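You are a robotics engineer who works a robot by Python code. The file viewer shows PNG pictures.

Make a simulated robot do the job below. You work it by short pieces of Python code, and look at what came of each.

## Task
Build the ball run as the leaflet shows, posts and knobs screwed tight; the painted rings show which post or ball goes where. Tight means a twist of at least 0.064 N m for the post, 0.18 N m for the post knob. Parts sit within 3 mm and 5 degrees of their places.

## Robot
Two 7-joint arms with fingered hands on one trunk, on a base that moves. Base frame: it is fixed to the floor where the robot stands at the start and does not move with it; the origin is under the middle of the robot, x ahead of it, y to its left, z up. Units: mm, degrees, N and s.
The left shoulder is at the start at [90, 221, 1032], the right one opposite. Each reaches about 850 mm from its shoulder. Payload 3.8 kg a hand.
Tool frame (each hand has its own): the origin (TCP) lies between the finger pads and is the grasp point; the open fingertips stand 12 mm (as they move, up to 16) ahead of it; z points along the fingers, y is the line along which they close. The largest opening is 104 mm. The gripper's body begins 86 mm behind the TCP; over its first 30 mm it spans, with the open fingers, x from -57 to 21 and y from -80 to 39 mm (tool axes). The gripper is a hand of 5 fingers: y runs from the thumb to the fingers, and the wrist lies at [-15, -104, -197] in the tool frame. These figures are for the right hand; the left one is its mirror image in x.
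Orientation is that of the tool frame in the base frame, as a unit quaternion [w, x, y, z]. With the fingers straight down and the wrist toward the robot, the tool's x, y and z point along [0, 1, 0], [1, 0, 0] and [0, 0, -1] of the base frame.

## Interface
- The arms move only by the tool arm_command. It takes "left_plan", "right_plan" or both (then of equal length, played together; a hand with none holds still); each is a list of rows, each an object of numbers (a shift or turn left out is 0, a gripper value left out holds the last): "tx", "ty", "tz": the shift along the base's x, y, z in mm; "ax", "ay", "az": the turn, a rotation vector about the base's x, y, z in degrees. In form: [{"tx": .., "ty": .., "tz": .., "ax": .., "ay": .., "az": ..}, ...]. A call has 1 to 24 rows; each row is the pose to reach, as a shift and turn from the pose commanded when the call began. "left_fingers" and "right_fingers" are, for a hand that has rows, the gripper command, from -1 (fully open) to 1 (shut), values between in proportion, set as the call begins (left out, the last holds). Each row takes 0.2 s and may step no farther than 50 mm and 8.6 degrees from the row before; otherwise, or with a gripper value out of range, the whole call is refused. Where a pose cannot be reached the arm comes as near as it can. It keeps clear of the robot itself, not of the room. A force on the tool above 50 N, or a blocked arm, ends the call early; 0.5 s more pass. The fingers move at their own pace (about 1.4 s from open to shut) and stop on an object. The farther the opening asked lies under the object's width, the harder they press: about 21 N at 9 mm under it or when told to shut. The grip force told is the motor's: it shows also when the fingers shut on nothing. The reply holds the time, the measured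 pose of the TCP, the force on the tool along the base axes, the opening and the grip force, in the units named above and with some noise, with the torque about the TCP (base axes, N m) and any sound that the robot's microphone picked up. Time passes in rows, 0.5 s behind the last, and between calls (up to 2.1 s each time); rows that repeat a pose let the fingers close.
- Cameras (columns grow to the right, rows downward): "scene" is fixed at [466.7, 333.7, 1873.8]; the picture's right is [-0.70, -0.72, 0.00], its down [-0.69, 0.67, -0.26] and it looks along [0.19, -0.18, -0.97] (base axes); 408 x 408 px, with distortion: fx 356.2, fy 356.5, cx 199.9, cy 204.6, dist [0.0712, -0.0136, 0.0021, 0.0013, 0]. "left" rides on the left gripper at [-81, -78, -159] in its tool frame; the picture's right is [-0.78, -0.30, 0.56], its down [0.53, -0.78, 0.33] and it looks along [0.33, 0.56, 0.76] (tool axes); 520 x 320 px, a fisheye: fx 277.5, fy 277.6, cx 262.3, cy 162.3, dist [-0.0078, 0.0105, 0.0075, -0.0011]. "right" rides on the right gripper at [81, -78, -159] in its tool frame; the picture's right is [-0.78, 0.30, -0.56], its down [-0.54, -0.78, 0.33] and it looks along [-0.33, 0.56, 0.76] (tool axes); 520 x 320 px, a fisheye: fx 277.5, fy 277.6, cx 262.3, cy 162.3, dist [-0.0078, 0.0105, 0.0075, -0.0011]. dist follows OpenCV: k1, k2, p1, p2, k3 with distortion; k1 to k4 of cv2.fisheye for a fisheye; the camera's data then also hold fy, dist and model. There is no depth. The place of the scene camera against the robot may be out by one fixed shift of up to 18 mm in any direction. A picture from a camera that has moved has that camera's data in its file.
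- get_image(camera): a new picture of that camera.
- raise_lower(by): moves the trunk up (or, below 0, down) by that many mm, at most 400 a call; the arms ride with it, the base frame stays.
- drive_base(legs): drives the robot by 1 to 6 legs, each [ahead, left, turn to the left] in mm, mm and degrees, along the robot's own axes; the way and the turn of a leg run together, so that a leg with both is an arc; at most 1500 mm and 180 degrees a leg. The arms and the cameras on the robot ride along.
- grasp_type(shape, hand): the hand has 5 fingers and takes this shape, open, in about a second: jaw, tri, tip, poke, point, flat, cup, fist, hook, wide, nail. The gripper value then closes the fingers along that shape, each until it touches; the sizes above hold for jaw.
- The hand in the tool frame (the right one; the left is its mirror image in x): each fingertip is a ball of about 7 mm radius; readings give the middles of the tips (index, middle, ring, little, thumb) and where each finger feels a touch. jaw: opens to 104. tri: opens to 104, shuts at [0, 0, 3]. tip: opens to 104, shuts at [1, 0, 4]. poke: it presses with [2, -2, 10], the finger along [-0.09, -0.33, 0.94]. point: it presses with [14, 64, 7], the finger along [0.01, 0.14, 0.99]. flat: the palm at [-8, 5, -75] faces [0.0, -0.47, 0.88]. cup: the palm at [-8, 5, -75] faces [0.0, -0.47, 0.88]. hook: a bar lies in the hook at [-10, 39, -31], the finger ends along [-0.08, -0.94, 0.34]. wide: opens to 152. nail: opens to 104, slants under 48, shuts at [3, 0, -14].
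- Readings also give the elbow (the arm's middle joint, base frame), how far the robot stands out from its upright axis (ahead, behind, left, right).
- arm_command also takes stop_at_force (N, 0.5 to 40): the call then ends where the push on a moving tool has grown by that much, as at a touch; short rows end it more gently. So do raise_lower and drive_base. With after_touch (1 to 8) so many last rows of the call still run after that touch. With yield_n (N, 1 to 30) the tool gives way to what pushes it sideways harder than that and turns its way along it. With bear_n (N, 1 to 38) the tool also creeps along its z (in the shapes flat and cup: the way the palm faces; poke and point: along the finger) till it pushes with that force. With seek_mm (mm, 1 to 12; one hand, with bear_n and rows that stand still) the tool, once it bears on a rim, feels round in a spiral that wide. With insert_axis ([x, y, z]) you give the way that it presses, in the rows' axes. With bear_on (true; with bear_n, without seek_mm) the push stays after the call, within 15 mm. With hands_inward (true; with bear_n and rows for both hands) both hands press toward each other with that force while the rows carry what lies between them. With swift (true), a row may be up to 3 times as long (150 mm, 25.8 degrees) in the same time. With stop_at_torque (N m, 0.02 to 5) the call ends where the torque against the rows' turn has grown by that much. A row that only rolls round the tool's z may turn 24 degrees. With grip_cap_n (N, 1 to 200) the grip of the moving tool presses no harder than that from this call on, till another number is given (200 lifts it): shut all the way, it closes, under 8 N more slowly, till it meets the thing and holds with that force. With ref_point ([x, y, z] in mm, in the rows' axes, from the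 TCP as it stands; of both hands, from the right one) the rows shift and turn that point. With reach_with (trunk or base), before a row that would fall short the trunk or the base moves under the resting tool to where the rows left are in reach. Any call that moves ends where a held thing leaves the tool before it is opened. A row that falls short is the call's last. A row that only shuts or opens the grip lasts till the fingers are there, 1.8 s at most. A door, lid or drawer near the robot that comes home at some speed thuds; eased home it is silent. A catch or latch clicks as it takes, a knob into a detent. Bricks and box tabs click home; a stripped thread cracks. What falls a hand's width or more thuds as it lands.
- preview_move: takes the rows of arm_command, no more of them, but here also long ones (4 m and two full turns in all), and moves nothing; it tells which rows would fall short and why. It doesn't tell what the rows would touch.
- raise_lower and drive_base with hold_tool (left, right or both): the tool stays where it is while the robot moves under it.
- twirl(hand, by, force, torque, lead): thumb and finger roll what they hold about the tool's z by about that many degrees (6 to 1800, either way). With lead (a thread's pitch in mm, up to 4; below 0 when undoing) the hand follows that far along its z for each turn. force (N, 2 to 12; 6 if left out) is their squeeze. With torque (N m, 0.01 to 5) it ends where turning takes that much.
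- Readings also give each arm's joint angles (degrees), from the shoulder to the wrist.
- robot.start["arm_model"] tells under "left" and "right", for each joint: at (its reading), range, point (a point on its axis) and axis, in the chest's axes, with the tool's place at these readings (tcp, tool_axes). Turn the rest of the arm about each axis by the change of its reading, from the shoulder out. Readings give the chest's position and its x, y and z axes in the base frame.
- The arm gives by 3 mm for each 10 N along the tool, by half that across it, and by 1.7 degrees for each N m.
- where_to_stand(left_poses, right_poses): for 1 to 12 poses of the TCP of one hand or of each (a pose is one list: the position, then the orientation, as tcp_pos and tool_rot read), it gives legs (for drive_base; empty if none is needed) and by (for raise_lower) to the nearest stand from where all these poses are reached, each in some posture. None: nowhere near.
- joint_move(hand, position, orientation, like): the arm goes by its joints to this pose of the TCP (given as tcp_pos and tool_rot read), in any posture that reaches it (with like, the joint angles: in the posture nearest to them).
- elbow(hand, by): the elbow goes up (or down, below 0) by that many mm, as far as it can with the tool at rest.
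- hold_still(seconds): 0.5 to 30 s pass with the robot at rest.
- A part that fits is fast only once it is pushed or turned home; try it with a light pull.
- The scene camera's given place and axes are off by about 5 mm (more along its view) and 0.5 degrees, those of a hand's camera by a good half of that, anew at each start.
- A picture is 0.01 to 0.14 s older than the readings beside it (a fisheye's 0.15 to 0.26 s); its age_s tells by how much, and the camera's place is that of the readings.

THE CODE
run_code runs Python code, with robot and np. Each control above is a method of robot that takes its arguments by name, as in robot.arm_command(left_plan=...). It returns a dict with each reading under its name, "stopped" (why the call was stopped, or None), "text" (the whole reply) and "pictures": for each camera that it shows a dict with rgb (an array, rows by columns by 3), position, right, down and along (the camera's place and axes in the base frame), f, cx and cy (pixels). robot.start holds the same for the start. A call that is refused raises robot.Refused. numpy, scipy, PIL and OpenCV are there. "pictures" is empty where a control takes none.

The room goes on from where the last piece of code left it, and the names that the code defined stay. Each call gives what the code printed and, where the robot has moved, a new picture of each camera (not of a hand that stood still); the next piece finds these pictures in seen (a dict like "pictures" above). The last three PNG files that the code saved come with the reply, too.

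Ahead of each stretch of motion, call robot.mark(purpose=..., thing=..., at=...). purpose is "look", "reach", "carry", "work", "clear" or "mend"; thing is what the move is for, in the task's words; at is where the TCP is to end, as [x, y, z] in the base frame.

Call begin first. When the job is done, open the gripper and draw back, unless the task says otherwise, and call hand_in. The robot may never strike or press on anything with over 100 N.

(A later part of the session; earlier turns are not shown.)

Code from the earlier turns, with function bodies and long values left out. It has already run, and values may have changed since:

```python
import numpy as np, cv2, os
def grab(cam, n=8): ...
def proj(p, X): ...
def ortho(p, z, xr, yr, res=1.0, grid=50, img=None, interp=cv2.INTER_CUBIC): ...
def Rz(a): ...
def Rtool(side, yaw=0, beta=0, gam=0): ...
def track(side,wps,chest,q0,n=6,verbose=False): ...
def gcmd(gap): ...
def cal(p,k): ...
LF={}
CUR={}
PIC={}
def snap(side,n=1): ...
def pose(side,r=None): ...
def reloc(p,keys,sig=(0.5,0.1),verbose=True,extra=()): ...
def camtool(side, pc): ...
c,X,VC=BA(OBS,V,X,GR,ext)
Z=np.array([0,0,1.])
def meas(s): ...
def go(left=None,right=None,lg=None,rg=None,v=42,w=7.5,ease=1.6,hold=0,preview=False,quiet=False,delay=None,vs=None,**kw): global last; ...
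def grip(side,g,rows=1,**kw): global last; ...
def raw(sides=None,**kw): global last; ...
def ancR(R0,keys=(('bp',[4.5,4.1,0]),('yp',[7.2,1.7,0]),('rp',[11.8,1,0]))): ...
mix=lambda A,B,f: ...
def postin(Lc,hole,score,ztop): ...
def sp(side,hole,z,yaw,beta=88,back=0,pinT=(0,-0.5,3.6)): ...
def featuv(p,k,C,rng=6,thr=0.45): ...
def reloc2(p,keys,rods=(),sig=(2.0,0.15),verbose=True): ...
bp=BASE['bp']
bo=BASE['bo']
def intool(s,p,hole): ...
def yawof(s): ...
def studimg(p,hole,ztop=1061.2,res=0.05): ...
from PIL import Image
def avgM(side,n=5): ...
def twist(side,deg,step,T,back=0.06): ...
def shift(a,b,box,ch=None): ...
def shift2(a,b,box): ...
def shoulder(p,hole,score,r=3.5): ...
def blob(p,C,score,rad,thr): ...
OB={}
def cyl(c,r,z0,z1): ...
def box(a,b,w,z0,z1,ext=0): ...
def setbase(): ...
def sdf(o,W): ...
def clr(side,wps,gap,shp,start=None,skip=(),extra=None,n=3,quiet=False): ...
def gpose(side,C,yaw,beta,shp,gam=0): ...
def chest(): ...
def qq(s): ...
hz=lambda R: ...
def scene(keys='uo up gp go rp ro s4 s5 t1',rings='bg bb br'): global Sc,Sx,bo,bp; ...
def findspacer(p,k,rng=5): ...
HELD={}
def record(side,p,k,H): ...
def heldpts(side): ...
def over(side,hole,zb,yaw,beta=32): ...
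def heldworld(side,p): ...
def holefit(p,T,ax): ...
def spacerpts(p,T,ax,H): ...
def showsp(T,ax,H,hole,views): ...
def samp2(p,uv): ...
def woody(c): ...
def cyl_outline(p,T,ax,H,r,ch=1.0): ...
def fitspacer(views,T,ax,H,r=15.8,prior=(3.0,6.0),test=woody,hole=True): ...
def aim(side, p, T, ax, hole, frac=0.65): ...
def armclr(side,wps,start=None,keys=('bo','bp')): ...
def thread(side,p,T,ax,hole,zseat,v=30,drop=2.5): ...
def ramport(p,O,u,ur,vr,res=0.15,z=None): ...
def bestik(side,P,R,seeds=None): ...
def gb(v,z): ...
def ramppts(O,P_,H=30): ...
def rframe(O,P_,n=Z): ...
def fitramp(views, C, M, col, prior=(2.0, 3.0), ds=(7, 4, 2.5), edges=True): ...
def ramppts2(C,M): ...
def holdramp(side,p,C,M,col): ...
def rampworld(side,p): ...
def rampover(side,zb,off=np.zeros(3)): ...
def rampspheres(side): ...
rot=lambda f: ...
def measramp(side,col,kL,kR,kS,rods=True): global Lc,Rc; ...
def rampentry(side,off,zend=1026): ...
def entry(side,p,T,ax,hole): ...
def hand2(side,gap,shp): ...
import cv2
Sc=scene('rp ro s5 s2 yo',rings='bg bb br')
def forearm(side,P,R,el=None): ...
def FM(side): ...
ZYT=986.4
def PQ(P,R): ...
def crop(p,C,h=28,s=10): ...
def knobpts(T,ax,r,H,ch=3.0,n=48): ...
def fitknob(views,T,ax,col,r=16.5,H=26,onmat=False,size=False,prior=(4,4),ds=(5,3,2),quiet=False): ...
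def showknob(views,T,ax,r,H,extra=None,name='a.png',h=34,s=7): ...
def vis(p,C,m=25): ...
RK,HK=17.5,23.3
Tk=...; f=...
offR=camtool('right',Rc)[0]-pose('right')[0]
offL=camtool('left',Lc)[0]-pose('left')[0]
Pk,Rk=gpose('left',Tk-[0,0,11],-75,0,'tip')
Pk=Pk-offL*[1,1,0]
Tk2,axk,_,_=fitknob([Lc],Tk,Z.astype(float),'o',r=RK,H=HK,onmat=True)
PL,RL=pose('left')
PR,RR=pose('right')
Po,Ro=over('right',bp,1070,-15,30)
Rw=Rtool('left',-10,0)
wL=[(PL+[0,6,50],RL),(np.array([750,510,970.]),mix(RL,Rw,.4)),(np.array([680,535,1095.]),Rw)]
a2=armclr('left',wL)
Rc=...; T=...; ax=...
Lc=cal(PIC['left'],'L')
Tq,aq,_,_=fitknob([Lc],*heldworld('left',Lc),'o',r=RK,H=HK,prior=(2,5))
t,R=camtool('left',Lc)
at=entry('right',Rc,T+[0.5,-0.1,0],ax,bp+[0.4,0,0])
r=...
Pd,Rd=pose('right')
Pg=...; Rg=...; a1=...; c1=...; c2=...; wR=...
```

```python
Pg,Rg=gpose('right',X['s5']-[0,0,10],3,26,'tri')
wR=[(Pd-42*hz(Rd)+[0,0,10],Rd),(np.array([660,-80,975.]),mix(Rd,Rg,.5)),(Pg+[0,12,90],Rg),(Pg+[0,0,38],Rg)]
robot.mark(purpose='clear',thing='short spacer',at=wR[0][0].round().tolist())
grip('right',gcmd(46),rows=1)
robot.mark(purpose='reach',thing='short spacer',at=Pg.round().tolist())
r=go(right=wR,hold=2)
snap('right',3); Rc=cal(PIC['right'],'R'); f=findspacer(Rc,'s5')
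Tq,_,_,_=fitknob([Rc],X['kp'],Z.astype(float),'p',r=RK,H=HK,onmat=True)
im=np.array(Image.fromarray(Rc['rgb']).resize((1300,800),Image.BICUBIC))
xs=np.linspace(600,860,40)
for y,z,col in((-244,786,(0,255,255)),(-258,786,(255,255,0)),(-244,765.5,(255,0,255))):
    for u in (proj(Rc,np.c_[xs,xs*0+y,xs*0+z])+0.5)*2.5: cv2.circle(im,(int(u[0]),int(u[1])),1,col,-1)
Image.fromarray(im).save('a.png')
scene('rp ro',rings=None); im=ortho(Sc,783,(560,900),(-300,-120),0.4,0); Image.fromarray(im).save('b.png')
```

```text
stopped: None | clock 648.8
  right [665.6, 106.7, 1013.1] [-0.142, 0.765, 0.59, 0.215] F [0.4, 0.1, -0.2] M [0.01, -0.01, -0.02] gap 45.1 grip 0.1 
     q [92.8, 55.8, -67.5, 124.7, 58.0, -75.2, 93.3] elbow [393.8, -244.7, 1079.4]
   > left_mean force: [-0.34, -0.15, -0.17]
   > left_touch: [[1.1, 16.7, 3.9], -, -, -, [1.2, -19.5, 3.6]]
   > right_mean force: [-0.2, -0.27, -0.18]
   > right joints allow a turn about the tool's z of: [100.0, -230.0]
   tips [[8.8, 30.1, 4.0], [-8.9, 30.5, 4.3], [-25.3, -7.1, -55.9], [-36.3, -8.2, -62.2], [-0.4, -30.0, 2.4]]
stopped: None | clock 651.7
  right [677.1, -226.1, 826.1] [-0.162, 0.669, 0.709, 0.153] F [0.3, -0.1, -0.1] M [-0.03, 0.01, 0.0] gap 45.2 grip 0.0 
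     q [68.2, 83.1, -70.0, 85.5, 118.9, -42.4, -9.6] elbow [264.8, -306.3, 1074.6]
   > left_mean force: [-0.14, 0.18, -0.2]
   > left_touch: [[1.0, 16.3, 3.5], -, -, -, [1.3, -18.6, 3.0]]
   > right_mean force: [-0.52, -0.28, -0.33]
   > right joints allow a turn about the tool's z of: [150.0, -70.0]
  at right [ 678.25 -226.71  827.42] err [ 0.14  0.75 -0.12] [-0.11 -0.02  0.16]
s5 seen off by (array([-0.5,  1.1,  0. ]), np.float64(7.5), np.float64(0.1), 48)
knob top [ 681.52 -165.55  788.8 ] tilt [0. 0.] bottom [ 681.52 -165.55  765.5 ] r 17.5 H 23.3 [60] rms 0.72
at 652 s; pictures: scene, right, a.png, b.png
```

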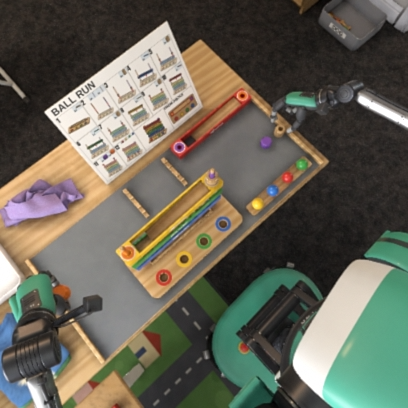

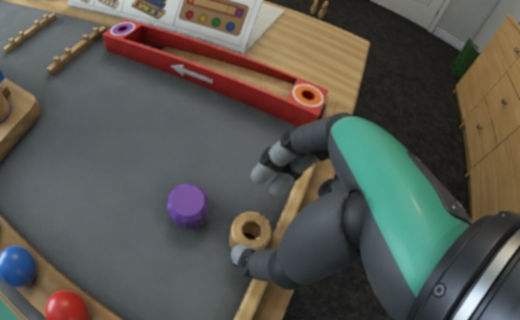

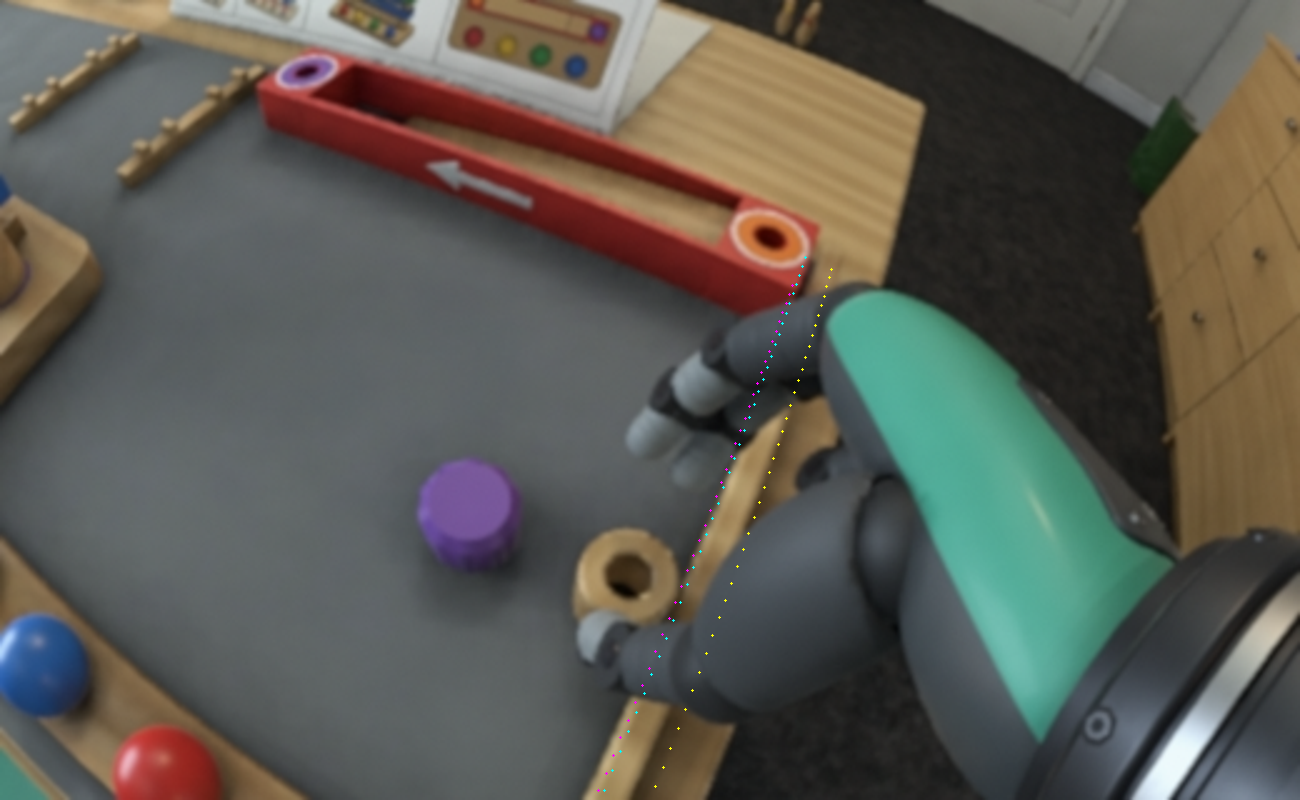

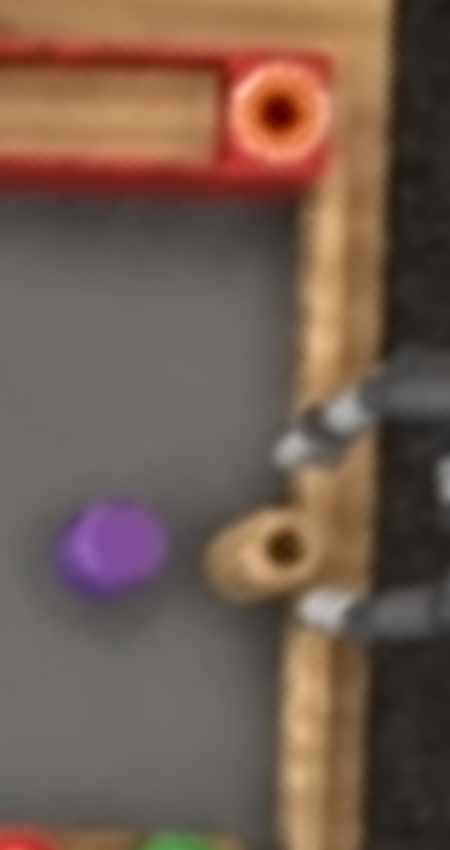

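```python
OB['rimR']=box([500,-242],[900,-256],10,765.5,784)
offR=camtool('right',Rc)[0]-pose('right')[0]; print(offR)
X['s5']=f['C'].copy(); X['kp']=Tq.copy(); Pg,Rg=gpose('right',X['s5']-[0,0,9.5],3,24,'tri'); Pg=Pg-offR*[1,1,0]
c2=clr('right',[(Pg,Rg)],46,'tri',skip=('s5',),n=4)
r=go(right=[(Pg,Rg)],v=6,ease=1.0,stop_at_force=4)
if not r['stopped']:
    r=grip('right',1.0,rows=1)
    snap('right',3); Rc=cal(PIC['right'],'R'); record('right',Rc,'s5',32)
    PR,RR=pose('right'); Po,Ro=over('right',bo,1070,28,30)
    wR=[(PR+[0,4,48],RR),(np.array([660,-110,1000.]),mix(RR,Ro,.3)),(np.array([665,40,1120.]),mix(RR,Ro,.6)),(np.array([670,250,1120.]),Ro),(Po+[0,-35,8],Ro),(Po,Ro)]
    c1=clr('right',wR,30,'tri',extra=heldpts('right'),n=5); a1=armclr('right',wR); armclr('right',[over('right',bo,ZYT+2,28,30)],start=wR[-1])
    for s,(P_,R_) in (('left',pose('left')),('right',wR[-1])): globals()['S_'+s]=np.c_[P_+hand2(s,36,'tri')[:,:3]@R_.T,hand2(s,36,'tri')[:,3]]
    print('hand-hand',(np.linalg.norm(S_left[:,None,:3]-S_right[None,:,:3],axis=2)-S_left[:,None,3]-S_right[None,:,3]).min())
```

```text
[1.02 0.97 0.66]
right rimR 4 @1.00 [-9, 39, -3] | mat 10 @1.00 [-9, 30, 4] | kp 30 @1.00 [8, 30, 4] | rack 72 @1.00 [0, -37, -11]
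stopped: None | clock 653.9
  right [677.0, -227.2, 789.2] [-0.15, 0.675, 0.708, 0.143] F [0.3, 0.3, 0.3] M [0.0, 0.01, -0.01] gap 45.2 grip 0.0 
     q [64.9, 81.8, -71.5, 84.9, 117.9, -37.1, -11.1] elbow [268.1, -303.5, 1067.7]
   > left_touch: [[1.2, 17.3, 4.4], -, -, -, [1.4, -19.3, 3.3]]
   > right joints allow a turn about the tool's z of: [160.0, -70.0]
  at right [ 676.87 -227.46  789.43] err [ 0.26 -0.28 -0.66] [-0.05 -0.02 -0.12]
stopped: None | clock 655.2
  right [677.1, -227.7, 789.0] [-0.15, 0.675, 0.708, 0.143] F [0.4, 0.6, -1.0] M [-0.02, 0.02, -0.03] gap 24.9 grip 7.9 
     q [64.9, 81.8, -71.5, 84.8, 118.0, -37.2, -11.2] elbow [265.3, -304.2, 1067.0]
   > left_mean force: [-0.05, 0.0, -0.2]
   > left_touch: [[1.2, 17.7, 3.7], -, -, -, [1.1, -19.3, 2.7]]
   > right_mean force: [0.21, 0.24, 0.24]
   > right_touch: [[8.0, 12.6, 3.8], [-5.9, 12.1, 4.0], -, -, [0.7, -16.1, 2.4]]
   > right joints allow a turn about the tool's z of: [160.0, -70.0]
   tips [[8.5, 16.9, 3.4], [-9.0, 17.9, 2.6], [-24.5, -7.0, -56.9], [-35.7, -7.9, -63.0], [0.0, -21.9, 2.7]]
right s5 top in tool [ 5.29 -1.79 -6.79] moved [-2.36 -1.72  0.  ] 7.42 0.1
right mat -2 @0.00 [-2, -2, 10] | rimR 1 @0.00 [0, -2, 6] | bo 6 @1.00 [-2, -2, 10] | kp 24 @0.02 [-2, -2, 10] | bp 32 @0.64 [-2, -2, 10]
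right forearm 138 bp 1.0 joint margin 27 ik err 0.0
right forearm 85 bp 1.0 joint margin 26 ik err 0.0
hand-hand 46.49296280841317
at 655 s; pictures: scene, right
```

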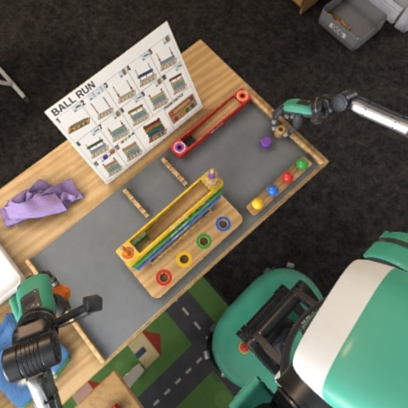

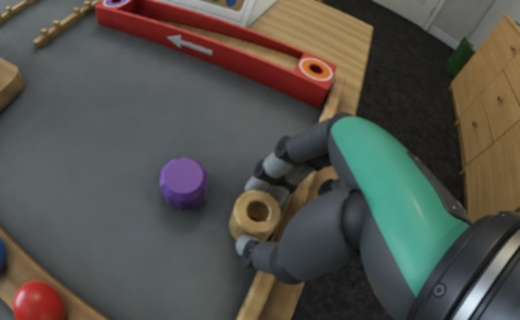

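```python
robot.mark(purpose='carry',thing='short spacer',at=Po.round().tolist())
r=go(right=wR,hold=2)
snap('left',3); snap('right',3); scene('rp ro',rings=None)
Lc=reloc2(cal(PIC['left'],'L'),'br by Lo',sig=(1.2,0.12))
Rc=reloc2(cal(PIC['right'],'R'),'br Lo',sig=(1.2,0.12))
T,ax=fitspacer([Rc,Lc],*heldworld('right',Rc),32,prior=(1.5,4)); showsp(T,ax,32,bo,[Rc,Lc]); print('bottom - post',(T-ax*32-bo)[:2])
for p in (Rc,Lc,Sc): h=holefit(p,T,ax); print(h and h['C'])
```

```text
stopped: None | clock 659.9
  right [674.1, 387.2, 1095.6] [-0.174, 0.503, 0.84, 0.109] F [-0.3, 0.5, -1.0] M [0.01, -0.05, -0.01] gap 21.3 grip 8.0 
     q [110.2, 4.3, -73.4, 71.4, 83.5, -67.4, 49.4] elbow [495.6, -12.6, 1154.6]
   > left_mean force: [0.36, -0.15, -0.26]
   > left_touch: [[2.0, 16.9, 3.8], -, -, -, [1.6, -19.2, 2.6]]
   > right_mean force: [0.42, 0.13, 0.3]
   > right_touch: [[8.2, 13.4, 4.0], [-6.5, 12.8, 5.9], -, -, [1.0, -14.8, 4.3]]
   > right joints allow a turn about the tool's z of: [70.0, -80.0]
  at right [ 675.49  387.02 1094.56] err [-0.56  0.66  0.91] [ 0.02 -0.18  0.03]
reloc2 ['br', 'by', 'Lo'] [] x [-1.23 -0.81 -0.2  -0.03 -0.03  0.19] rms 0.82 px [0.05 0.36 0.19]
reloc2 ['br', 'Lo'] [] x [-0.35  0.09 -0.47 -0.07 -0.03 -0.02] rms 0.3 px [0.09 0.05]
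top [ 674.17  389.78 1102.96] tilt [ 1.15 -3.14] bottom [ 673.53  391.54 1071.02] r 15.92 [(41, True), (45, True)] rms 0.98
bottom - post [0.06 4.17]
[ 673.97  389.96 1102.97]
[ 673.84  390.46 1103.  ]
[ 674.19  389.65 1102.95]
at 660 s; pictures: scene, right, a.png
```

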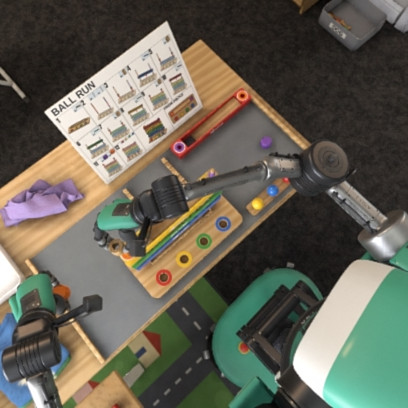

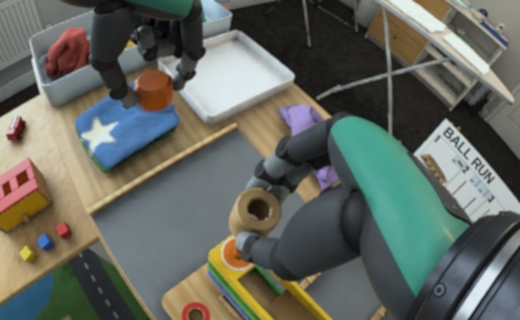

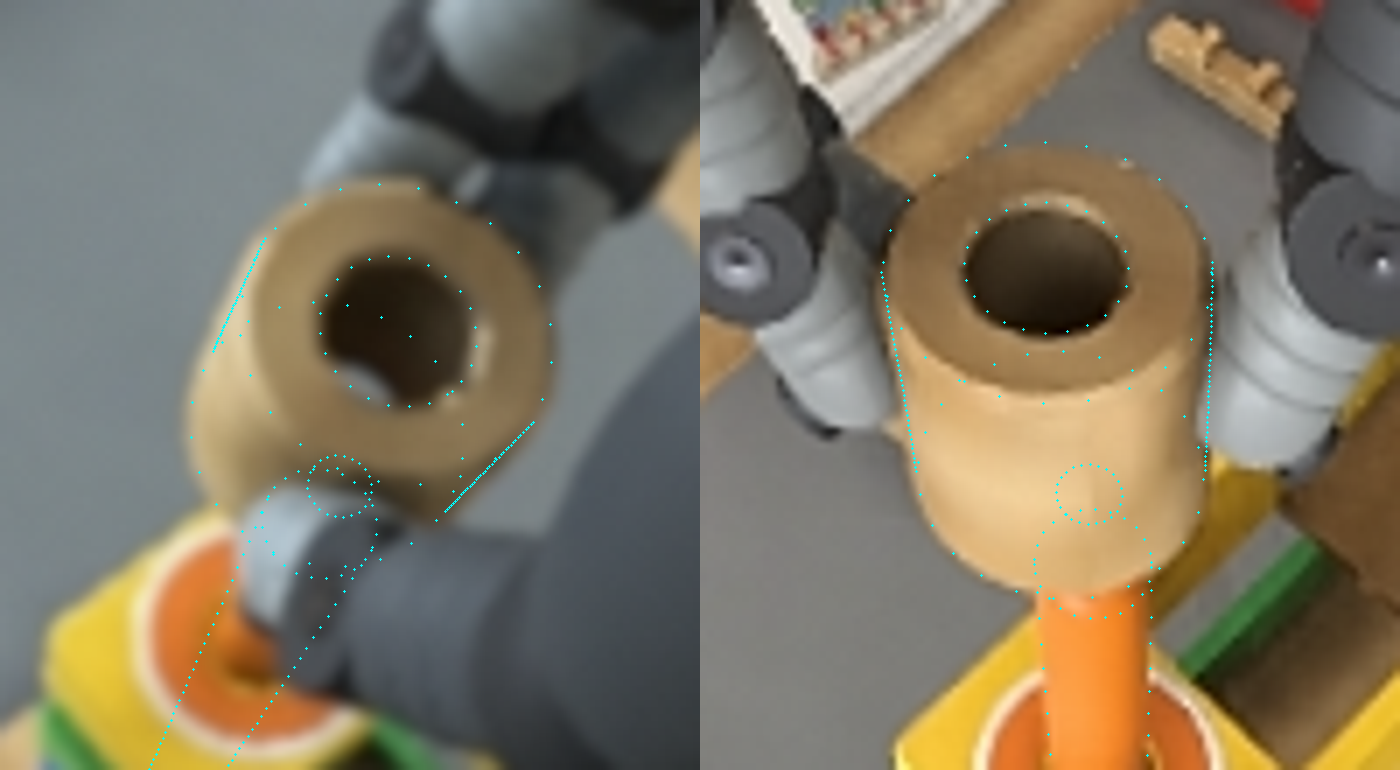

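```python
robot.mark(purpose='carry',thing='short spacer',at=[675,385,1012])
at=entry('right',Rc,T,ax,bo)
if at is not None:
    r=go(right=[at(1010,18),at(ZYT+2.5,15)],v=16,hold=1); print(r.get('right_touch'),r.get('left_touch'),r['left_grip_force'])
Pd,Rd=pose('right'); OB['sp2']=cyl(bo,16,787,ZYT+32.5); OB['kp']=cyl(X['kp'],18,765.5,789)
Cr,Mr=rframe(X['ro'],X['rp']); yr=np.degrees(np.arctan2(Mr[0,0],-Mr[1,0])); print(yr,LF)
for be in (-10,0,10,18):
  for ga in (0,6):
    Pg,Rg=gpose('right',Cr+4*Mr[:,0]-[0,0,9],yr,be,'tri',gam=ga)
    print(be,ga,end=' '); clr('right',[(Pg,Rg)],64,'tri',start=(Pg+[0,0,40],Rg),skip=('red',),n=3)
ch=chest()
for be in (-10,0,10):
  for turn in (90,105,120):
    Cs=np.array([742,-75,790.]); wps=[((856,-86,790),(yr,be,0)),((800,-80,830),(yr+20,be,0))]+[(Cs+[0,0,40],(yr+a,be,0)) for a in np.linspace(40,turn,4)]+[(Cs,(yr+turn,be,0))]
    o=track('right',wps,ch,[65,60,-65,85,70,-45,40]); 
    w2=[(Cs+[0,0,50],(yr+turn-a,be,0)) for a in np.linspace(0,180,9)]+[(Cs,(yr+turn-180,be,0))]
    o2=track('right',w2,ch,o[-1][0]); print(be,turn,'set',round(max(x[1] for x in o)),round(min(x[2] for x in o)),o[-1][0].round(),'regrip',round(max(x[1] for x in o2)),round(min(x[2] for x in o2)),o2[-1][0].round(),o2[-1][3].round())
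```

```text
stopped: None | clock 662.1
  right [674.3, 383.0, 1057.3] [-0.162, 0.505, 0.842, 0.095] F [0.2, 1.2, -0.1] M [0.05, -0.01, 0.04] gap 21.2 grip 7.3 
     q [107.3, 5.6, -75.7, 74.9, 80.4, -66.2, 50.7] elbow [495.4, -17.0, 1139.9]
   > left_touch: [[0.8, 16.9, 3.6], -, -, -, [1.5, -18.6, 2.3]]
   > right_touch: [[8.3, 13.1, 4.2], [-4.6, 13.7, 7.5], -, -, [1.4, -15.1, 3.3]]
   > right joints allow a turn about the tool's z of: [70.0, -80.0]
  at right [ 674.58  383.86 1056.97] err [-0.48 -0.06  0.29] [0.06 0.11 0.03]
stopped: None | clock 663.3
  right [673.6, 384.3, 1012.8] [-0.161, 0.505, 0.843, 0.094] F [0.1, 1.0, 0.5] M [-0.02, 0.0, 0.0] gap 21.2 grip 7.6 
     q [104.1, 7.2, -79.2, 78.0, 77.8, -62.1, 52.6] elbow [498.0, -28.2, 1123.5]
   > left_touch: [[1.8, 16.4, 4.2], -, -, -, [1.0, -18.7, 3.2]]
   > right_touch: [[8.1, 13.5, 4.1], [-5.8, 13.7, 6.0], -, -, [0.4, -14.6, 4.2]]
   > right joints allow a turn about the tool's z of: [80.0, -80.0]
  at right [ 674.68  384.28 1012.73] err [-0.31  0.21  0.15] [-0.01  0.07  0.06]
[[8.1, 13.5, 4.1], [-5.8, 13.7, 6.0], None, None, [0.4, -14.6, 4.2]] [[1.8, 16.4, 4.2], None, None, None, [1.0, -18.7, 3.2]] 3.6
-2.274560919488047 {'bl': array([941.22, 301.61, 764.34]), 'br': array([ 924.17, -115.37,  765.95]), 'tl': array([1090.73,  297.82, 1024.43]), 'tr': array([1073.46, -121.54, 1029.26])}
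-10 0 right mat 12 @1.00 [8, 39, 4] | leaflet 20 @1.00 [8, 54, -9] | yellow 81 @0.00 [81, -78, -159]
-10 6 right mat 10 @1.00 [0, -39, 3] | leaflet 24 @1.00 [8, 54, -9] | green 69 @1.00 [81, -78, -159]
0 0 right mat 14 @1.00 [8, 39, 4] | leaflet 21 @1.00 [-9, 54, -9] | yellow 98 @0.10 [81, -78, -159]
0 6 right mat 10 @1.00 [0, -39, 3] | leaflet 25 @1.00 [-9, 54, -9] | yellow 86 @0.00 [81, -78, -159]
10 0 right mat 12 @1.00 [-9, 39, 4] | leaflet 20 @1.00 [-9, 54, -9] | rimR 106 @1.00 [-45, 26, -45]
10 6 right mat 10 @1.00 [0, -39, 3] | leaflet 24 @1.00 [-9, 54, -9] | rimR 107 @1.00 [-45, 26, -45]
18 0 right mat 11 @1.00 [-9, 39, 4] | leaflet 19 @1.00 [-9, 54, -9] | rimR 97 @1.00 [-49, 28, -72]
18 6 right mat 10 @1.00 [0, -39, 3] | leaflet 23 @1.00 [-9, 54, -9] | rimR 98 @1.00 [-49, 28, -72]
-10 90 set 0 37 [ 65.  46. -49.  67.  97. -76. -83.] regrip 0 9 [  96.   23. -104.   54.   70. -103.  121.] [ 480. -113. 1071.]
-10 105 set 0 28 [  72.   41.  -55.   55.  101.  -85. -100.] regrip 0 13 [  96.   29. -102.   66.   62. -100.  113.] [ 470. -141. 1071.]
-10 120 set 0 19 [  79.   34.  -62.   40.  103.  -94. -118.] regrip 0 16 [ 93.  35. -98.  76.  53. -96. 104.] [ 456. -168. 1063.]
0 90 set 0 29 [ 74.  39. -56.  52. 100. -84. -83.] regrip 0 12 [  95.   30. -101.   69.   62. -101.  132.] [ 466. -148. 1068.]
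0 105 set 0 20 [  80.   31.  -61.   36.  102.  -93. -101.] regrip 0 15 [ 92.  36. -96.  78.  53. -98. 122.] [ 451. -175. 1059.]
0 120 set 18 0 [  90.   13.  -62.    2.   92. -103. -129.] regrip 1411 0 [ 170.  -23.  -44.    2.   89. -112. -172.] [ 273.  103. 1354.]
10 90 set 0 19 [ 82.  26. -58.  26.  98. -94. -88.] regrip 0 11 [  88.   36.  -91.   80.   49. -102.  140.] [ 448. -175. 1044.]
10 105 set 17 7 [  88.   17.  -62.    9.   95. -103. -107.] regrip 1422 0 [ 170.  -23.  -62.    2.   89. -115. -172.] [ 280.  108. 1350.]
10 120 set 38 7 [  85.   24.  -66.   28.   97. -105. -110.] regrip 31 6 [ 76.  47. -77.  94.  34. -90. 113.] [ 403. -221. 1013.]
at 663 s; pictures: scene, right
```

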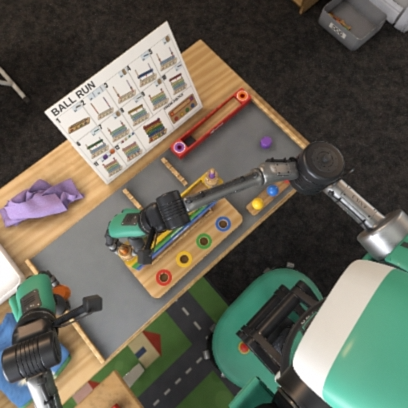

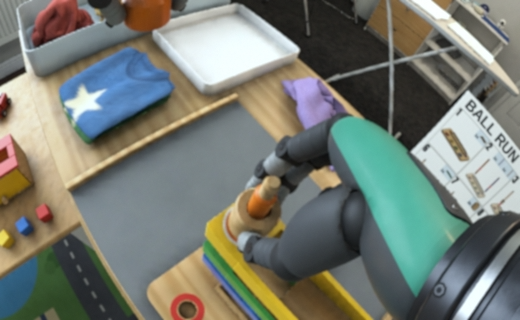

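```python
Pg,Rg=gpose('right',Cr+4*Mr[:,0]-[0,0,9],yr,-3,'tri')
wR=[(Pd-40*hz(Rd)+[0,0,22],Rd),(np.array([705,300,1085.]),mix(Rd,Rg,.15)),(np.array([775,140,1085.]),mix(Rd,Rg,.5)),(np.array([830,-40,960.]),mix(Rd,Rg,.9)),(Pg+[-3,0,85],Rg),(Pg+[0,0,38],Rg)]
c1=clr('right',wR,64,'tri',n=6); a1=armclr('right',wR)
Hs=dict(HELD['right']); HELD['right']=dict(k='red',C=Rg.T@(Cr-Pg),M=Rg.T@Mr)
def redset(Cs,turn,dz):
    h=HELD['right']; M=Rz(turn)@Mr; R=M@h['M'].T; return np.r_[Cs,795.6+dz]-R@h['C'],R
Cs=np.array([742,-80.])
w1=[(Pg+[-4,0,40],Rg),redset([795,-82.],25,55),redset([752,-82.],65,52),redset(Cs,100,38),redset(Cs,105,12),redset(Cs,105,0)]
clr('right',w1,50,'tri',start=(Pg,Rg),skip=('red',),extra=rampspheres('right'),n=6)
Ms=Rz(105)@Mr; Csw=np.r_[Cs,795.6]; OBr=OB['red']; OB['red']=box(Csw+140*Ms[:,0],Csw-140*Ms[:,0],50,765.5,795.6,ext=20)
P2,R2=gpose('right',Csw+4*Ms[:,0]-[0,0,9],yr+105-180,3,'tri')
w2=[(w1[-1][0]+[0,0,32],w1[-1][1])]+[(P2+[0,0,38],Rtool('right',yr+105-a,0)) for a in (45,90,135)]+[(P2+[0,0,32],R2),(P2,R2)]
clr('right',w2,66,'tri',start=w1[-1],n=6); armclr('right',wR+[(Pg,Rg)]+w1+w2)
OB['red']=OBr; HELD['right']=Hs
```

```text
right sp2 15 @0.01 [8, 39, 4] | yellow 16 @0.00 [-9, 39, 4] | bo 16 @0.00 [-2, 15, -80] | red 24 @1.00 [8, 39, 4] | leaflet 40 @1.00 [8, 54, -9] | mat 51 @1.00 [8, 39, 4]
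right forearm 98 bp 0.0 joint margin 30 ik err 0.0
right mat -1 @1.00 [-143, -11, 17] | rimR -0 @0.00 [-143, 11, 17] | rack 12 @1.00 [152, 11, 1] | ball_b 17 @0.87 [152, 11, 1] | ball_r 18 @0.95 [152, -11, 1] | leaflet 24 @1.00 [-143, -11, 17]
right red 7 @0.99 [8, 40, 4] | mat 13 @1.00 [-9, 40, 4] | yellow 16 @1.00 [-15, -104, -197] | sp1 26 @0.97 [-15, -104, -197] | bp 35 @0.97 [-15, -104, -197] | green 39 @1.00 [-15, -104, -197]
right forearm 33 yellow 1.0 joint margin 8 ik err 0.0
at 663 s; pictures: none, as the robot has not moved
```

```python
robot.mark(purpose='clear',thing='short spacer',at=wR[0][0].round().tolist())
grip('right',gcmd(48),rows=1,grip_cap_n=21)
robot.mark(purpose='reach',thing='red ramp',at=Pg.round().tolist())
r=go(right=wR,rg=gcmd(64),hold=2)
snap('right',3); Rc=cal(PIC['right'],'R'); scene('rp ro',rings=None)
C,M=fitramp([Rc,Sc],Cr,Mr,'red',prior=(2,0.7)); offR=camtool('right',Rc)[0]-pose('right')[0]; print(offR,C-Cr)
```

```text
stopped: None | clock 664.9
  right [675.1, 383.1, 1013.2] [-0.161, 0.505, 0.843, 0.094] F [-0.7, -0.6, 0.2] M [0.0, -0.01, -0.03] gap 47.9 grip 0.0 
     q [104.1, 7.3, -79.2, 78.0, 77.8, -62.1, 52.5] elbow [498.0, -28.2, 1123.5]
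   > left_mean force: [-0.21, 0.05, -0.29]
   > left_touch: [[0.3, 16.4, 3.9], -, -, -, [0.9, -19.1, 2.2]]
   > right_mean force: [0.05, 0.37, -0.04]
   > right joints allow a turn about the tool's z of: [80.0, -80.0]
   tips [[9.3, 31.2, 4.8], [-8.1, 31.7, 4.3], [-25.7, -6.3, -55.4], [-36.7, -7.3, -63.0], [-0.7, -31.6, 3.4]]
stopped: None | clock 669.0
  right [854.9, -89.0, 829.0] [0.017, 0.72, 0.693, -0.019] F [0.4, 0.5, 0.2] M [0.02, 0.04, -0.02] gap 64.1 grip 0.1 
     q [93.1, 40.4, -89.6, 63.7, 63.9, -52.2, 33.8] elbow [443.6, -186.5, 1069.2]
   > left_mean force: [0.27, 0.24, -0.08]
   > left_touch: [[0.8, 17.1, 3.1], -, -, -, [1.1, -19.2, 2.8]]
   > right_mean force: [-0.21, 0.03, 0.03]
   > right joints allow a turn about the tool's z of: [70.0, -50.0]
  at right [855.66 -89.28 828.29] err [-0.08  0.16  0.26] [0.03 0.03 0.05]
ramp O [ 850.34 -226.51  797.25] P [861.96  53.24 797.05] pitch 0.04 roll 0.29 [('f', 'r', 140, 27), ('f', 'r', -140, 40), ('f', 'e', 25, 35), ('f', 'e', -20, 28), ('r', 'r', -140, 28)] rms 0.56
[0.35 0.11 0.01] [-0.04 -1.    1.51]
at 669 s; pictures: scene, right
```

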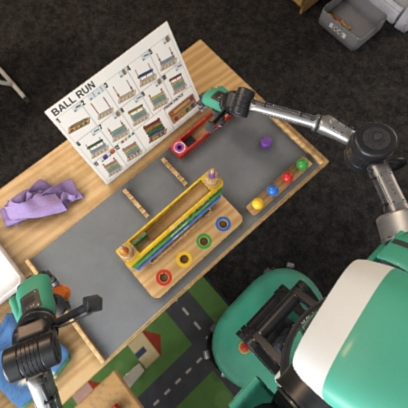

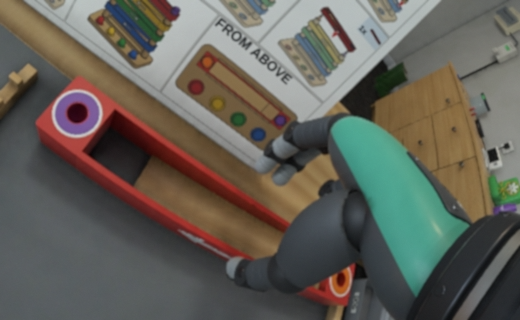

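```python
Cr,Mr=rframe(np.r_[(C+140*M[:,0])[:2],795.6],np.r_[(C-140*M[:,0])[:2],795.6]); yr=np.degrees(np.arctan2(Mr[0,0],-Mr[1,0]))
Pg,Rg=gpose('right',Cr+4*Mr[:,0]-[0,0,9.5],yr,-3,'tri'); Pg=Pg-offR*[1,1,0]+[0.3,0,0]
r=go(right=[(Pg,Rg)],v=16,hold=1,quiet=True)
r=grip('right',1.0,rows=2); tt=r.get('right_touch')
if tt and tt[0] and tt[1] and tt[4]:
    snap('right',3); Rc=cal(PIC['right'],'R'); C,M=fitramp([Rc,Sc],Cr,Mr,'red',prior=(2,0.7))
    Cr,Mr=rframe(np.r_[(C+140*M[:,0])[:2],795.6],np.r_[(C-140*M[:,0])[:2],795.6]); holdramp('right',Rc,Cr,Mr,'red')
    Pg,Rg=pose('right')
    w1=[(Pg+[-3,4,40],Rg),redset([795,-80.],25,55),redset([752,-80.],65,52),redset(Cs,100,38),redset(Cs,105,14)]
    c=clr('right',w1,50,'tri',extra=rampspheres('right'),n=5)
    if all(d>9 or k in('mat','rimR') for d,k,_,_ in c):
        robot.mark(purpose='carry',thing='red ramp',at=redset(Cs,105,0)[0].round().tolist())
        r=go(right=w1,v=22,w=6.5)
        r=go(right=[redset(Cs,105,-1)],v=5,ease=1.0,stop_at_force=2.5,hold=1); print(r.get('right_touch'))
        snap('right',3); Rc=cal(PIC['right'],'R'); scene('Lo Lp br by bg',rings=None) if False else None
        Sx=grab('scene',8); Sc=reloc(cal(Sx,'S'),'br bg bb',verbose=False)
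        C,M=fitramp([Rc,Sc],*rampworld('right',Rc),'red',prior=(2,2))
```

```text
stopped: None | clock 672.8
  right [853.9, -92.1, 788.4] [0.018, 0.721, 0.692, -0.018] F [-0.5, 0.0, 0.0] M [-0.02, -0.02, -0.02] gap 40.9 grip 20.5 
     q [89.1, 39.1, -89.7, 60.9, 62.0, -48.2, 34.4] elbow [444.6, -177.4, 1051.0]
   > left_mean force: [-0.02, -0.04, -0.39]
   > left_touch: [[0.3, 16.8, 4.5], -, -, -, [1.0, -19.4, 3.5]]
   > right_mean force: [0.27, 0.13, 0.16]
   > right_touch: [[8.9, 24.0, 3.0], [-7.8, 24.2, 3.8], -, -, [0.3, -26.2, 2.9]]
   > right joints allow a turn about the tool's z of: [70.0, -50.0]
   tips [[9.3, 29.0, 3.9], [-7.2, 28.4, 4.5], [-23.3, -6.9, -63.6], [-36.0, -8.2, -68.1], [0.9, -31.6, 2.9]]
ramp O [ 848.28 -226.34  795.97] P [859.96  53.41 796.49] pitch -0.11 roll -0.44 [('f', 'r', 140, 17), ('f', 'r', -140, 40), ('f', 'e', 25, 31), ('f', 'e', -20, 28), ('r', 'r', -140, 19)] rms 0.61
in tool [ 4.36 -1.58 -8.68] [ 179.97   -2.92 -179.93]
right rimR -1 @0.00 [-143, 9, 14] | mat 0 @0.00 [153, 10, -1] | rack 14 @1.00 [153, 10, -1] | ball_b 17 @0.89 [153, 10, -1] | ball_r 18 @0.97 [153, -12, -1]
stopped: None | clock 677.4
  right [745.6, -77.6, 801.3] [0.026, -0.109, 0.994, 0.002] F [-0.2, -0.2, -2.1] M [0.01, 0.02, -0.04] gap 40.2 grip 20.3 
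     q [85.3, 36.5, -74.8, 42.3, 113.7, -87.7, -101.1] elbow [453.0, -169.5, 1040.4]
   > left_touch: [[0.5, 17.4, 4.0], -, -, -, [0.3, -18.7, 2.5]]
   > right_touch: [[8.2, 24.7, 3.8], [-8.1, 23.5, 3.9], -, -, [1.5, -26.5, 3.0]]
   > right joints allow a turn about the tool's z of: [250.0, -10.0]
  at right [745.93 -77.44 801.46] err [-0.39 -0.04  0.31] [-0.06 -0.07 -0.08]
stopped: stopped in row 6 (right hand): the force on the tool changed by as much as was asked; the commanded pose now lies on the row's line, as far along as the tool got | clock 679.2
  right [746.8, -78.3, 788.3] [0.026, -0.109, 0.994, 0.002] F [-1.0, 0.1, -1.4] M [0.03, 0.0, 0.02] gap 40.2 grip 21.4 
     q [84.1, 35.7, -74.5, 40.8, 113.3, -87.0, -102.4] elbow [452.6, -165.6, 1031.3]
   > left_touch: [[0.0, 16.2, 5.2], -, -, -, [0.3, -18.7, 3.0]]
   > right_touch: [[9.2, 23.8, 3.9], [-7.8, 24.1, 4.3], -, -, [1.0, -25.6, 2.7]]
   > right joints allow a turn about the tool's z of: [250.0, -10.0]
   > stopped in row 6 (right hand): the force on the tool changed by as much as was asked; the commanded pose now lies on the row's line, as far along as the tool got
  at right [746.59 -78.79 788.18] err [ 0.26 -1.39  2.02] [-0.14 -0.12 -0.17]
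[[9.2, 23.8, 3.9], [-7.8, 24.1, 4.3], None, None, [1.0, -25.6, 2.7]]
ramp O [878.81 -51.95 796.55] P [ 605.08 -110.88  797.18] pitch -0.13 roll -0.4 [('f', 'r', 140, 18), ('f', 'r', -140, 40), ('f', 'e', 25, 30), ('f', 'e', -20, 29), ('r', 'r', 140, 25), ('r', 'r', -140, 37)] rms 0.73
at 679 s; pictures: scene, right
```

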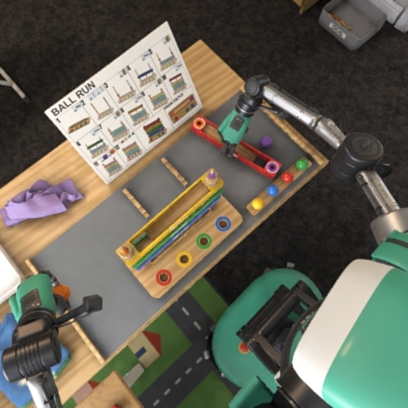

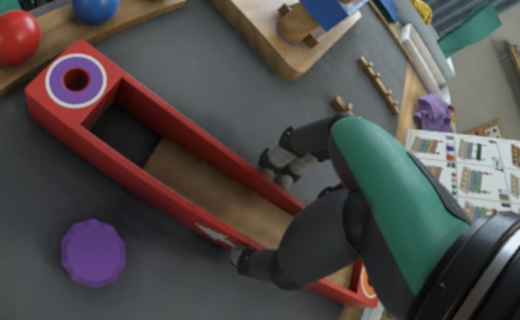

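```python
Cr,Mr=rframe(np.r_[(C+140*M[:,0])[:2],795.6],np.r_[(C-140*M[:,0])[:2],795.6]); OB['red']=box(Cr+140*Mr[:,0],Cr-140*Mr[:,0],50,765.5,796,ext=20)
y2=np.degrees(np.arctan2(-Mr[0,0],Mr[1,0])); print(y2)
CUR['right']=meas('right'); PR,RR=pose('right'); y1=yawof('right')
P2,R2=gpose('right',Cr+4*Mr[:,0]-[0,0,9.5],y2,3,'tri')
w2=[(PR+[0,0,34],RR)]+[(P2+[0,-4,40],Rtool('right',y1+(y2-y1)*f,-3+6*f)) for f in (.25,.5,.75)]+[(P2+[0,0,30],R2)]
c=clr('right',w2,66,'tri',n=5); a=armclr('right',w2); c2=clr('right',[(P2,R2)],66,'tri',start=w2[-1],n=4)
if all(d>10 or k=='red' for d,k,_,_ in c+c2) and a>10:
    robot.mark(purpose='reach',thing='red ramp',at=P2.round().tolist())
    grip('right',gcmd(66),rows=1)
    r=go(right=w2,v=22,w=8.2,hold=2)
    snap('right',3); Rc=cal(PIC['right'],'R'); Sx=grab('scene',8); Sc=reloc(cal(Sx,'S'),'br bg bb',verbose=False)
    C,M=fitramp([Rc,Sc],Cr,Mr,'red',prior=(3,0.7)); offR=camtool('right',Rc)[0]-pose('right')[0]; print(offR,C-Cr)
    C1,M1=fitramp([Rc],Cr,Mr,'red',prior=(3,0.7))
```

```text
-77.85033513265424
right red 6 @0.00 [0, -40, 3] | mat 11 @0.00 [8, 40, 4] | yellow 23 @1.00 [-15, -104, -197] | sp1 27 @1.00 [-15, -104, -197] | bp 36 @1.00 [-15, -104, -197]
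right forearm 40 yellow 1.0 joint margin 9 ik err 0.0
right red 7 @0.71 [8, 40, 4] | mat 13 @1.00 [-9, 40, 4] | yellow 17 @1.00 [-15, -104, -197] | sp1 27 @0.00 [-15, -104, -197]
stopped: None | clock 680.7
  right [747.1, -77.8, 788.3] [0.026, -0.109, 0.994, 0.002] F [-1.0, 0.2, 0.0] M [0.01, -0.01, -0.03] gap 65.5 grip 0.0 
     q [84.1, 35.5, -74.5, 40.7, 113.3, -87.0, -102.4] elbow [451.0, -164.6, 1033.9]
   > left_mean force: [0.01, -0.11, -0.26]
   > left_touch: [[2.0, 16.4, 3.6], -, -, -, [0.4, -18.8, 4.0]]
   > right_mean force: [-0.35, -0.12, 0.01]
   > right joints allow a turn about the tool's z of: [250.0, -10.0]
   tips [[8.7, 39.8, 4.4], [-7.6, 39.7, 4.3], [-25.2, -6.0, -57.2], [-36.6, -8.2, -64.1], [-0.3, -41.9, 3.4]]
stopped: None | clock 686.8
  right [746.5, -80.6, 820.9] [-0.005, 0.994, 0.106, 0.025] F [0.2, 0.4, 0.4] M [-0.02, -0.01, -0.04] gap 65.5 grip 0.1 
     q [84.4, 38.5, -79.8, 82.2, 43.4, -104.4, 118.1] elbow [443.5, -175.8, 1032.7]
   > left_mean force: [0.38, 0.01, -0.23]
   > left_touch: [[1.2, 17.4, 3.1], -, -, -, [1.1, -19.7, 3.0]]
   > right_mean force: [0.08, 0.21, 0.09]
   > right joints allow a turn about the tool's z of: [70.0, -200.0]
  at right [745.94 -80.12 819.63] err [0.32 0.2  0.14] [0.13 0.07 0.  ]
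ramp O [877.8  -50.89 797.26] P [ 604.08 -109.82  795.92] pitch 0.28 roll -0.1 [('f', 'r', 140, 40), ('f', 'r', -140, 26), ('f', 'e', -25, 31), ('f', 'e', 20, 26), ('r', 'r', 140, 9), ('r', 'r', -140, 24)] rms 0.53
[-0.01  0.56 -0.68] [-1.    1.06  0.99]
ramp O [877.6  -50.77 797.68] P [ 603.92 -109.88  795.7 ] pitch 0.4 roll 0.12 [('f', 'r', 140, 40), ('f', 'r', -140, 26), ('f', 'e', -25, 31), ('f', 'e', 20, 26)] rms 0.51
at 687 s; pictures: scene, right
```

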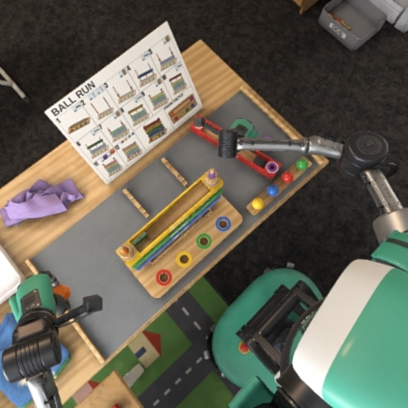

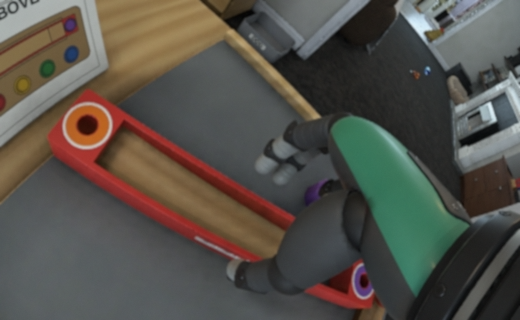

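```python
Cr,Mr=rframe(np.r_[(C+140*M[:,0])[:2],795.6],np.r_[(C-140*M[:,0])[:2],795.6])
P2,R2=gpose('right',Cr+4*Mr[:,0]-[0,0,9.5],y2,3,'tri'); P2=P2-offR*[1,1,0]+[0,-0.5,0]
r=go(right=[(P2,R2)],v=14,hold=1,quiet=True)
r=grip('right',1.0,rows=2); tt=r.get('right_touch')
if tt and tt[0] and tt[1] and tt[4]:
    snap('right',3); Rc=cal(PIC['right'],'R'); C,M=fitramp([Rc,Sc],Cr,Mr,'red',prior=(2,0.7))
    Cr,Mr=rframe(np.r_[(C+140*M[:,0])[:2],795.6],np.r_[(C-140*M[:,0])[:2],795.6]); holdramp('right',Rc,Cr,Mr,'red')
    PR,RR=pose('right'); Ph,Rh=rampover('right',1073)
    wR=[(PR+[2,-6,50],RR),(np.array([748,-85,990.]),mix(RR,Rh,.25)),(np.array([735,-20,1105.]),mix(RR,Rh,.65)),(np.array([690,150,1118.]),Rh),(Ph+[1,-15,6],Rh),(Ph,Rh)]
    c=clr('right',wR,50,'tri',extra=rampspheres('right'),n=6); a=armclr('right',wR)
    if all(d>9 or k in('mat',) for d,k,_,_ in c) and a>10:
        robot.mark(purpose='carry',thing='red ramp',at=Ph.round().tolist())
        r=go(right=wR,v=30,w=6,hold=2); print(r.get('right_touch'))
        snap('left',3); snap('right',3); Sx=grab('scene',8); Sc=reloc(cal(Sx,'S'),'br bg bb kp' if False else 'br bg bb',verbose=True)
        Lc=reloc2(cal(PIC['left'],'L'),'br by bg',sig=(1.2,0.12)); Rc=reloc2(cal(PIC['right'],'R'),'br by bg',sig=(1.2,0.12))
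        C,M=fitramp([Lc,Rc,Sc],*rampworld('right',Rc),'red',prior=(1.5,3)); holdramp('right',Rc,C,M,'red'); off=camtool('right',Rc)[0]-pose('right')[0]
        print('off',off,'| hole bottoms - posts: O',(C+140*M[:,0]-30*M[:,2]-bo).round(1),'P',(C-140*M[:,0]-30*M[:,2]-bp).round(1))
```

```text
stopped: None | clock 689.4
  right [743.6, -79.1, 790.2] [-0.005, 0.994, 0.107, 0.026] F [-1.1, 0.0, 1.1] M [0.02, -0.03, -0.03] gap 43.0 grip 20.7 
     q [82.7, 37.9, -82.0, 80.7, 42.8, -101.1, 119.9] elbow [441.5, -174.7, 1023.9]
   > left_mean force: [0.06, 0.17, -0.36]
   > left_touch: [[0.4, 16.3, 4.7], -, -, -, [1.2, -19.2, 3.4]]
   > right_mean force: [-0.12, -0.42, 0.06]
   > right_touch: [[8.7, 24.9, 4.4], [-8.9, 25.6, 3.2], -, -, [-0.3, -24.7, 2.5]]
   > right joints allow a turn about the tool's z of: [70.0, -190.0]
   tips [[9.0, 29.4, 3.9], [-9.4, 29.0, 3.5], [-25.0, -7.4, -59.6], [-35.5, -8.6, -66.0], [0.1, -29.7, 2.9]]
ramp O [877.17 -50.99 797.24] P [ 603.56 -110.44  794.79] pitch 0.5 roll -0.31 [('f', 'r', 140, 40), ('f', 'e', -25, 30), ('f', 'e', 20, 31), ('r', 'r', -140, 16)] rms 0.69
in tool [-4.08 -0.46 -6.92] [179.76  -2.91  -0.03]
right mat -0 @0.00 [-153, -11, 1] | rack 9 @0.00 [-153, -11, 1] | bp 11 @1.00 [-153, 11, 0] | bo 11 @1.00 [143, 11, 16] | yellow 17 @0.00 [-15, -104, -197] | ball_r 17 @0.04 [-153, -11, 1]
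right forearm 34 yellow 0.0 joint margin 9 ik err 0.0
stopped: None | clock 696.0
  right [669.7, 252.6, 1097.2] [-0.02, 0.718, 0.696, 0.022] F [0.1, -0.2, -0.9] M [0.01, 0.0, 0.01] gap 41.0 grip 20.8 
     q [111.8, 12.2, -70.6, 88.5, 63.8, -100.4, 72.5] elbow [490.2, -55.3, 1163.9]
   > left_mean force: [-0.03, -0.08, -0.11]
   > left_touch: [[0.8, 16.4, 3.9], -, -, -, [1.3, -19.5, 2.8]]
   > right_mean force: [-0.04, 0.19, -1.79]
   > right_touch: [[8.4, 23.9, 4.4], [-8.4, 23.8, 4.5], -, -, [1.3, -25.4, 3.5]]
   > right joints allow a turn about the tool's z of: [80.0, -140.0]
  at right [ 669.76  252.08 1096.62] err [0.39 0.21 0.32] [ 0.2  -0.17  0.08]
[[8.4, 23.9, 4.4], [-8.4, 23.8, 4.5], None, None, [1.3, -25.4, 3.5]]
reloc ['br', 'bg', 'bb'] before [ 0.03 -0.04] x [-0.01  0.01 -0.   -0.01 -0.    0.01] rms 0.01
reloc2 ['br', 'by'] [] x [-0.2   0.34  0.17  0.04  0.01  0.1 ] rms 0.87 px [0.28 0.28]
reloc2 ['br', 'by', 'bg'] [] x [-0.56 -0.23  0.16  0.02 -0.03  0.04] rms 0.88 px [0.18 0.61 0.21]
ramp O [ 675.65  390.55 1099.09] P [ 665.37  110.8  1105.28] pitch -1.27 roll -0.17 [('f', 'r', 140, 40), ('f', 'e', -25, 12), ('f', 'e', 20, 9), ('f', 'r', 140, 40), ('f', 'e', -25, 30), ('f', 'e', 20, 27), ('r', 'r', 140, 34), ('r', 'r', -140, 40)] rms 1.04
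in tool [-1.75 -0.04 -5.87] [179.88  -4.56   0.31]
off [ 0.87  0.68 -0.19] | hole bottoms - posts: O [  2.2   2.5 281.9] P [  1.4   2.6 288. ]
at 696 s; pictures: scene, right
```

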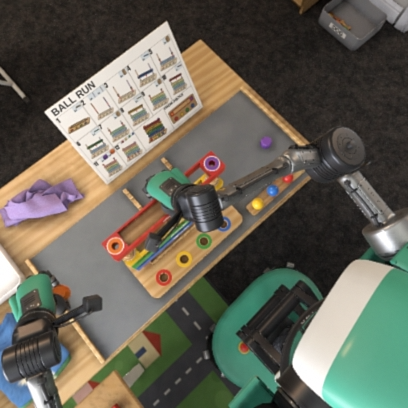

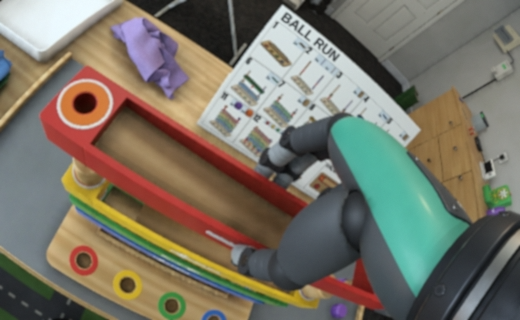

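```python
ZR=ZYT+32.4
robot.mark(purpose='carry',thing='red ramp',at=rampover('right',ZR,off)[0].round().tolist())
r=go(right=[rampover('right',1069,off),rampover('right',1062,off),rampover('right',ZR-1,off)],v=4.5,w=1.2,ease=1.0,hold=2,stop_at_force=3.5); print(r.get('right_touch'))
snap('left',3); snap('right',3); Sx=grab('scene',8); Sc=reloc(cal(Sx,'S'),'br bg bb',verbose=False)
Lc=reloc2(cal(PIC['left'],'L'),'br by bg',sig=(1.2,0.12)); Rc=reloc2(cal(PIC['right'],'R'),'br by bg',sig=(1.2,0.12))
C,M=fitramp([Lc,Rc,Sc],*rampworld('right',Rc),'red',prior=(2,3))
Image.fromarray(cv2.resize(PIC['left']['rgb'][0:260,300:520].astype(np.uint8),None,fx=4,fy=4,interpolation=cv2.INTER_CUBIC)).save('a.png')
```

```text
stopped: stopped in row 16 (right hand): the force on the tool changed by as much as was asked; the commanded pose now lies on the row's line, as far along as the tool got | clock 699.9
  right [668.9, 250.2, 1043.0] [-0.028, 0.718, 0.695, 0.026] F [0.6, 1.0, -0.9] M [-0.02, 0.0, 0.0] gap 41.0 grip 21.3 
     q [105.6, 15.6, -72.7, 95.0, 60.0, -97.4, 76.2] elbow [493.9, -70.2, 1128.9]
   > left_mean force: [0.15, 0.11, 0.26]
   > left_touch: [[1.4, 17.6, 3.9], -, -, -, [0.6, -19.0, 3.0]]
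   > right_mean force: [-0.1, 0.32, 1.44]
   > right_touch: [[9.0, 24.3, 4.3], [-7.8, 24.2, 3.2], -, -, [-0.3, -26.5, 2.7]]
   > right joints allow a turn about the tool's z of: [90.0, -150.0]
   > stopped in row 16 (right hand): the force on the tool changed by as much as was asked; the commanded pose now lies on the row's line, as far along as the tool got
  at right [ 668.06  249.51 1042.41] err [0.06 0.51 0.13] [-0.17  0.14 -0.25]
[[9.0, 24.3, 4.3], [-7.8, 24.2, 3.2], None, None, [-0.3, -26.5, 2.7]]
reloc2 ['br', 'by'] [] x [-0.25  0.39  0.28  0.02 -0.01  0.09] rms 0.65 px [0.2  0.21]
reloc2 ['br', 'by', 'bg'] [] x [ 0.3  -0.6   0.55  0.06  0.02  0.02] rms 0.96 px [0.2  0.69 0.24]
ramp O [ 673.03  386.76 1047.39] P [ 665.25  106.88 1044.33] pitch 0.63 roll -1.28 [('f', 'r', 140, 40), ('f', 'e', -25, 25), ('f', 'e', 20, 10), ('f', 'r', 140, 40), ('f', 'e', -25, 30), ('f', 'e', 20, 27), ('r', 'r', 140, 35), ('r', 'r', -140, 26)] rms 0.85
at 700 s; pictures: scene, right, a.png
```

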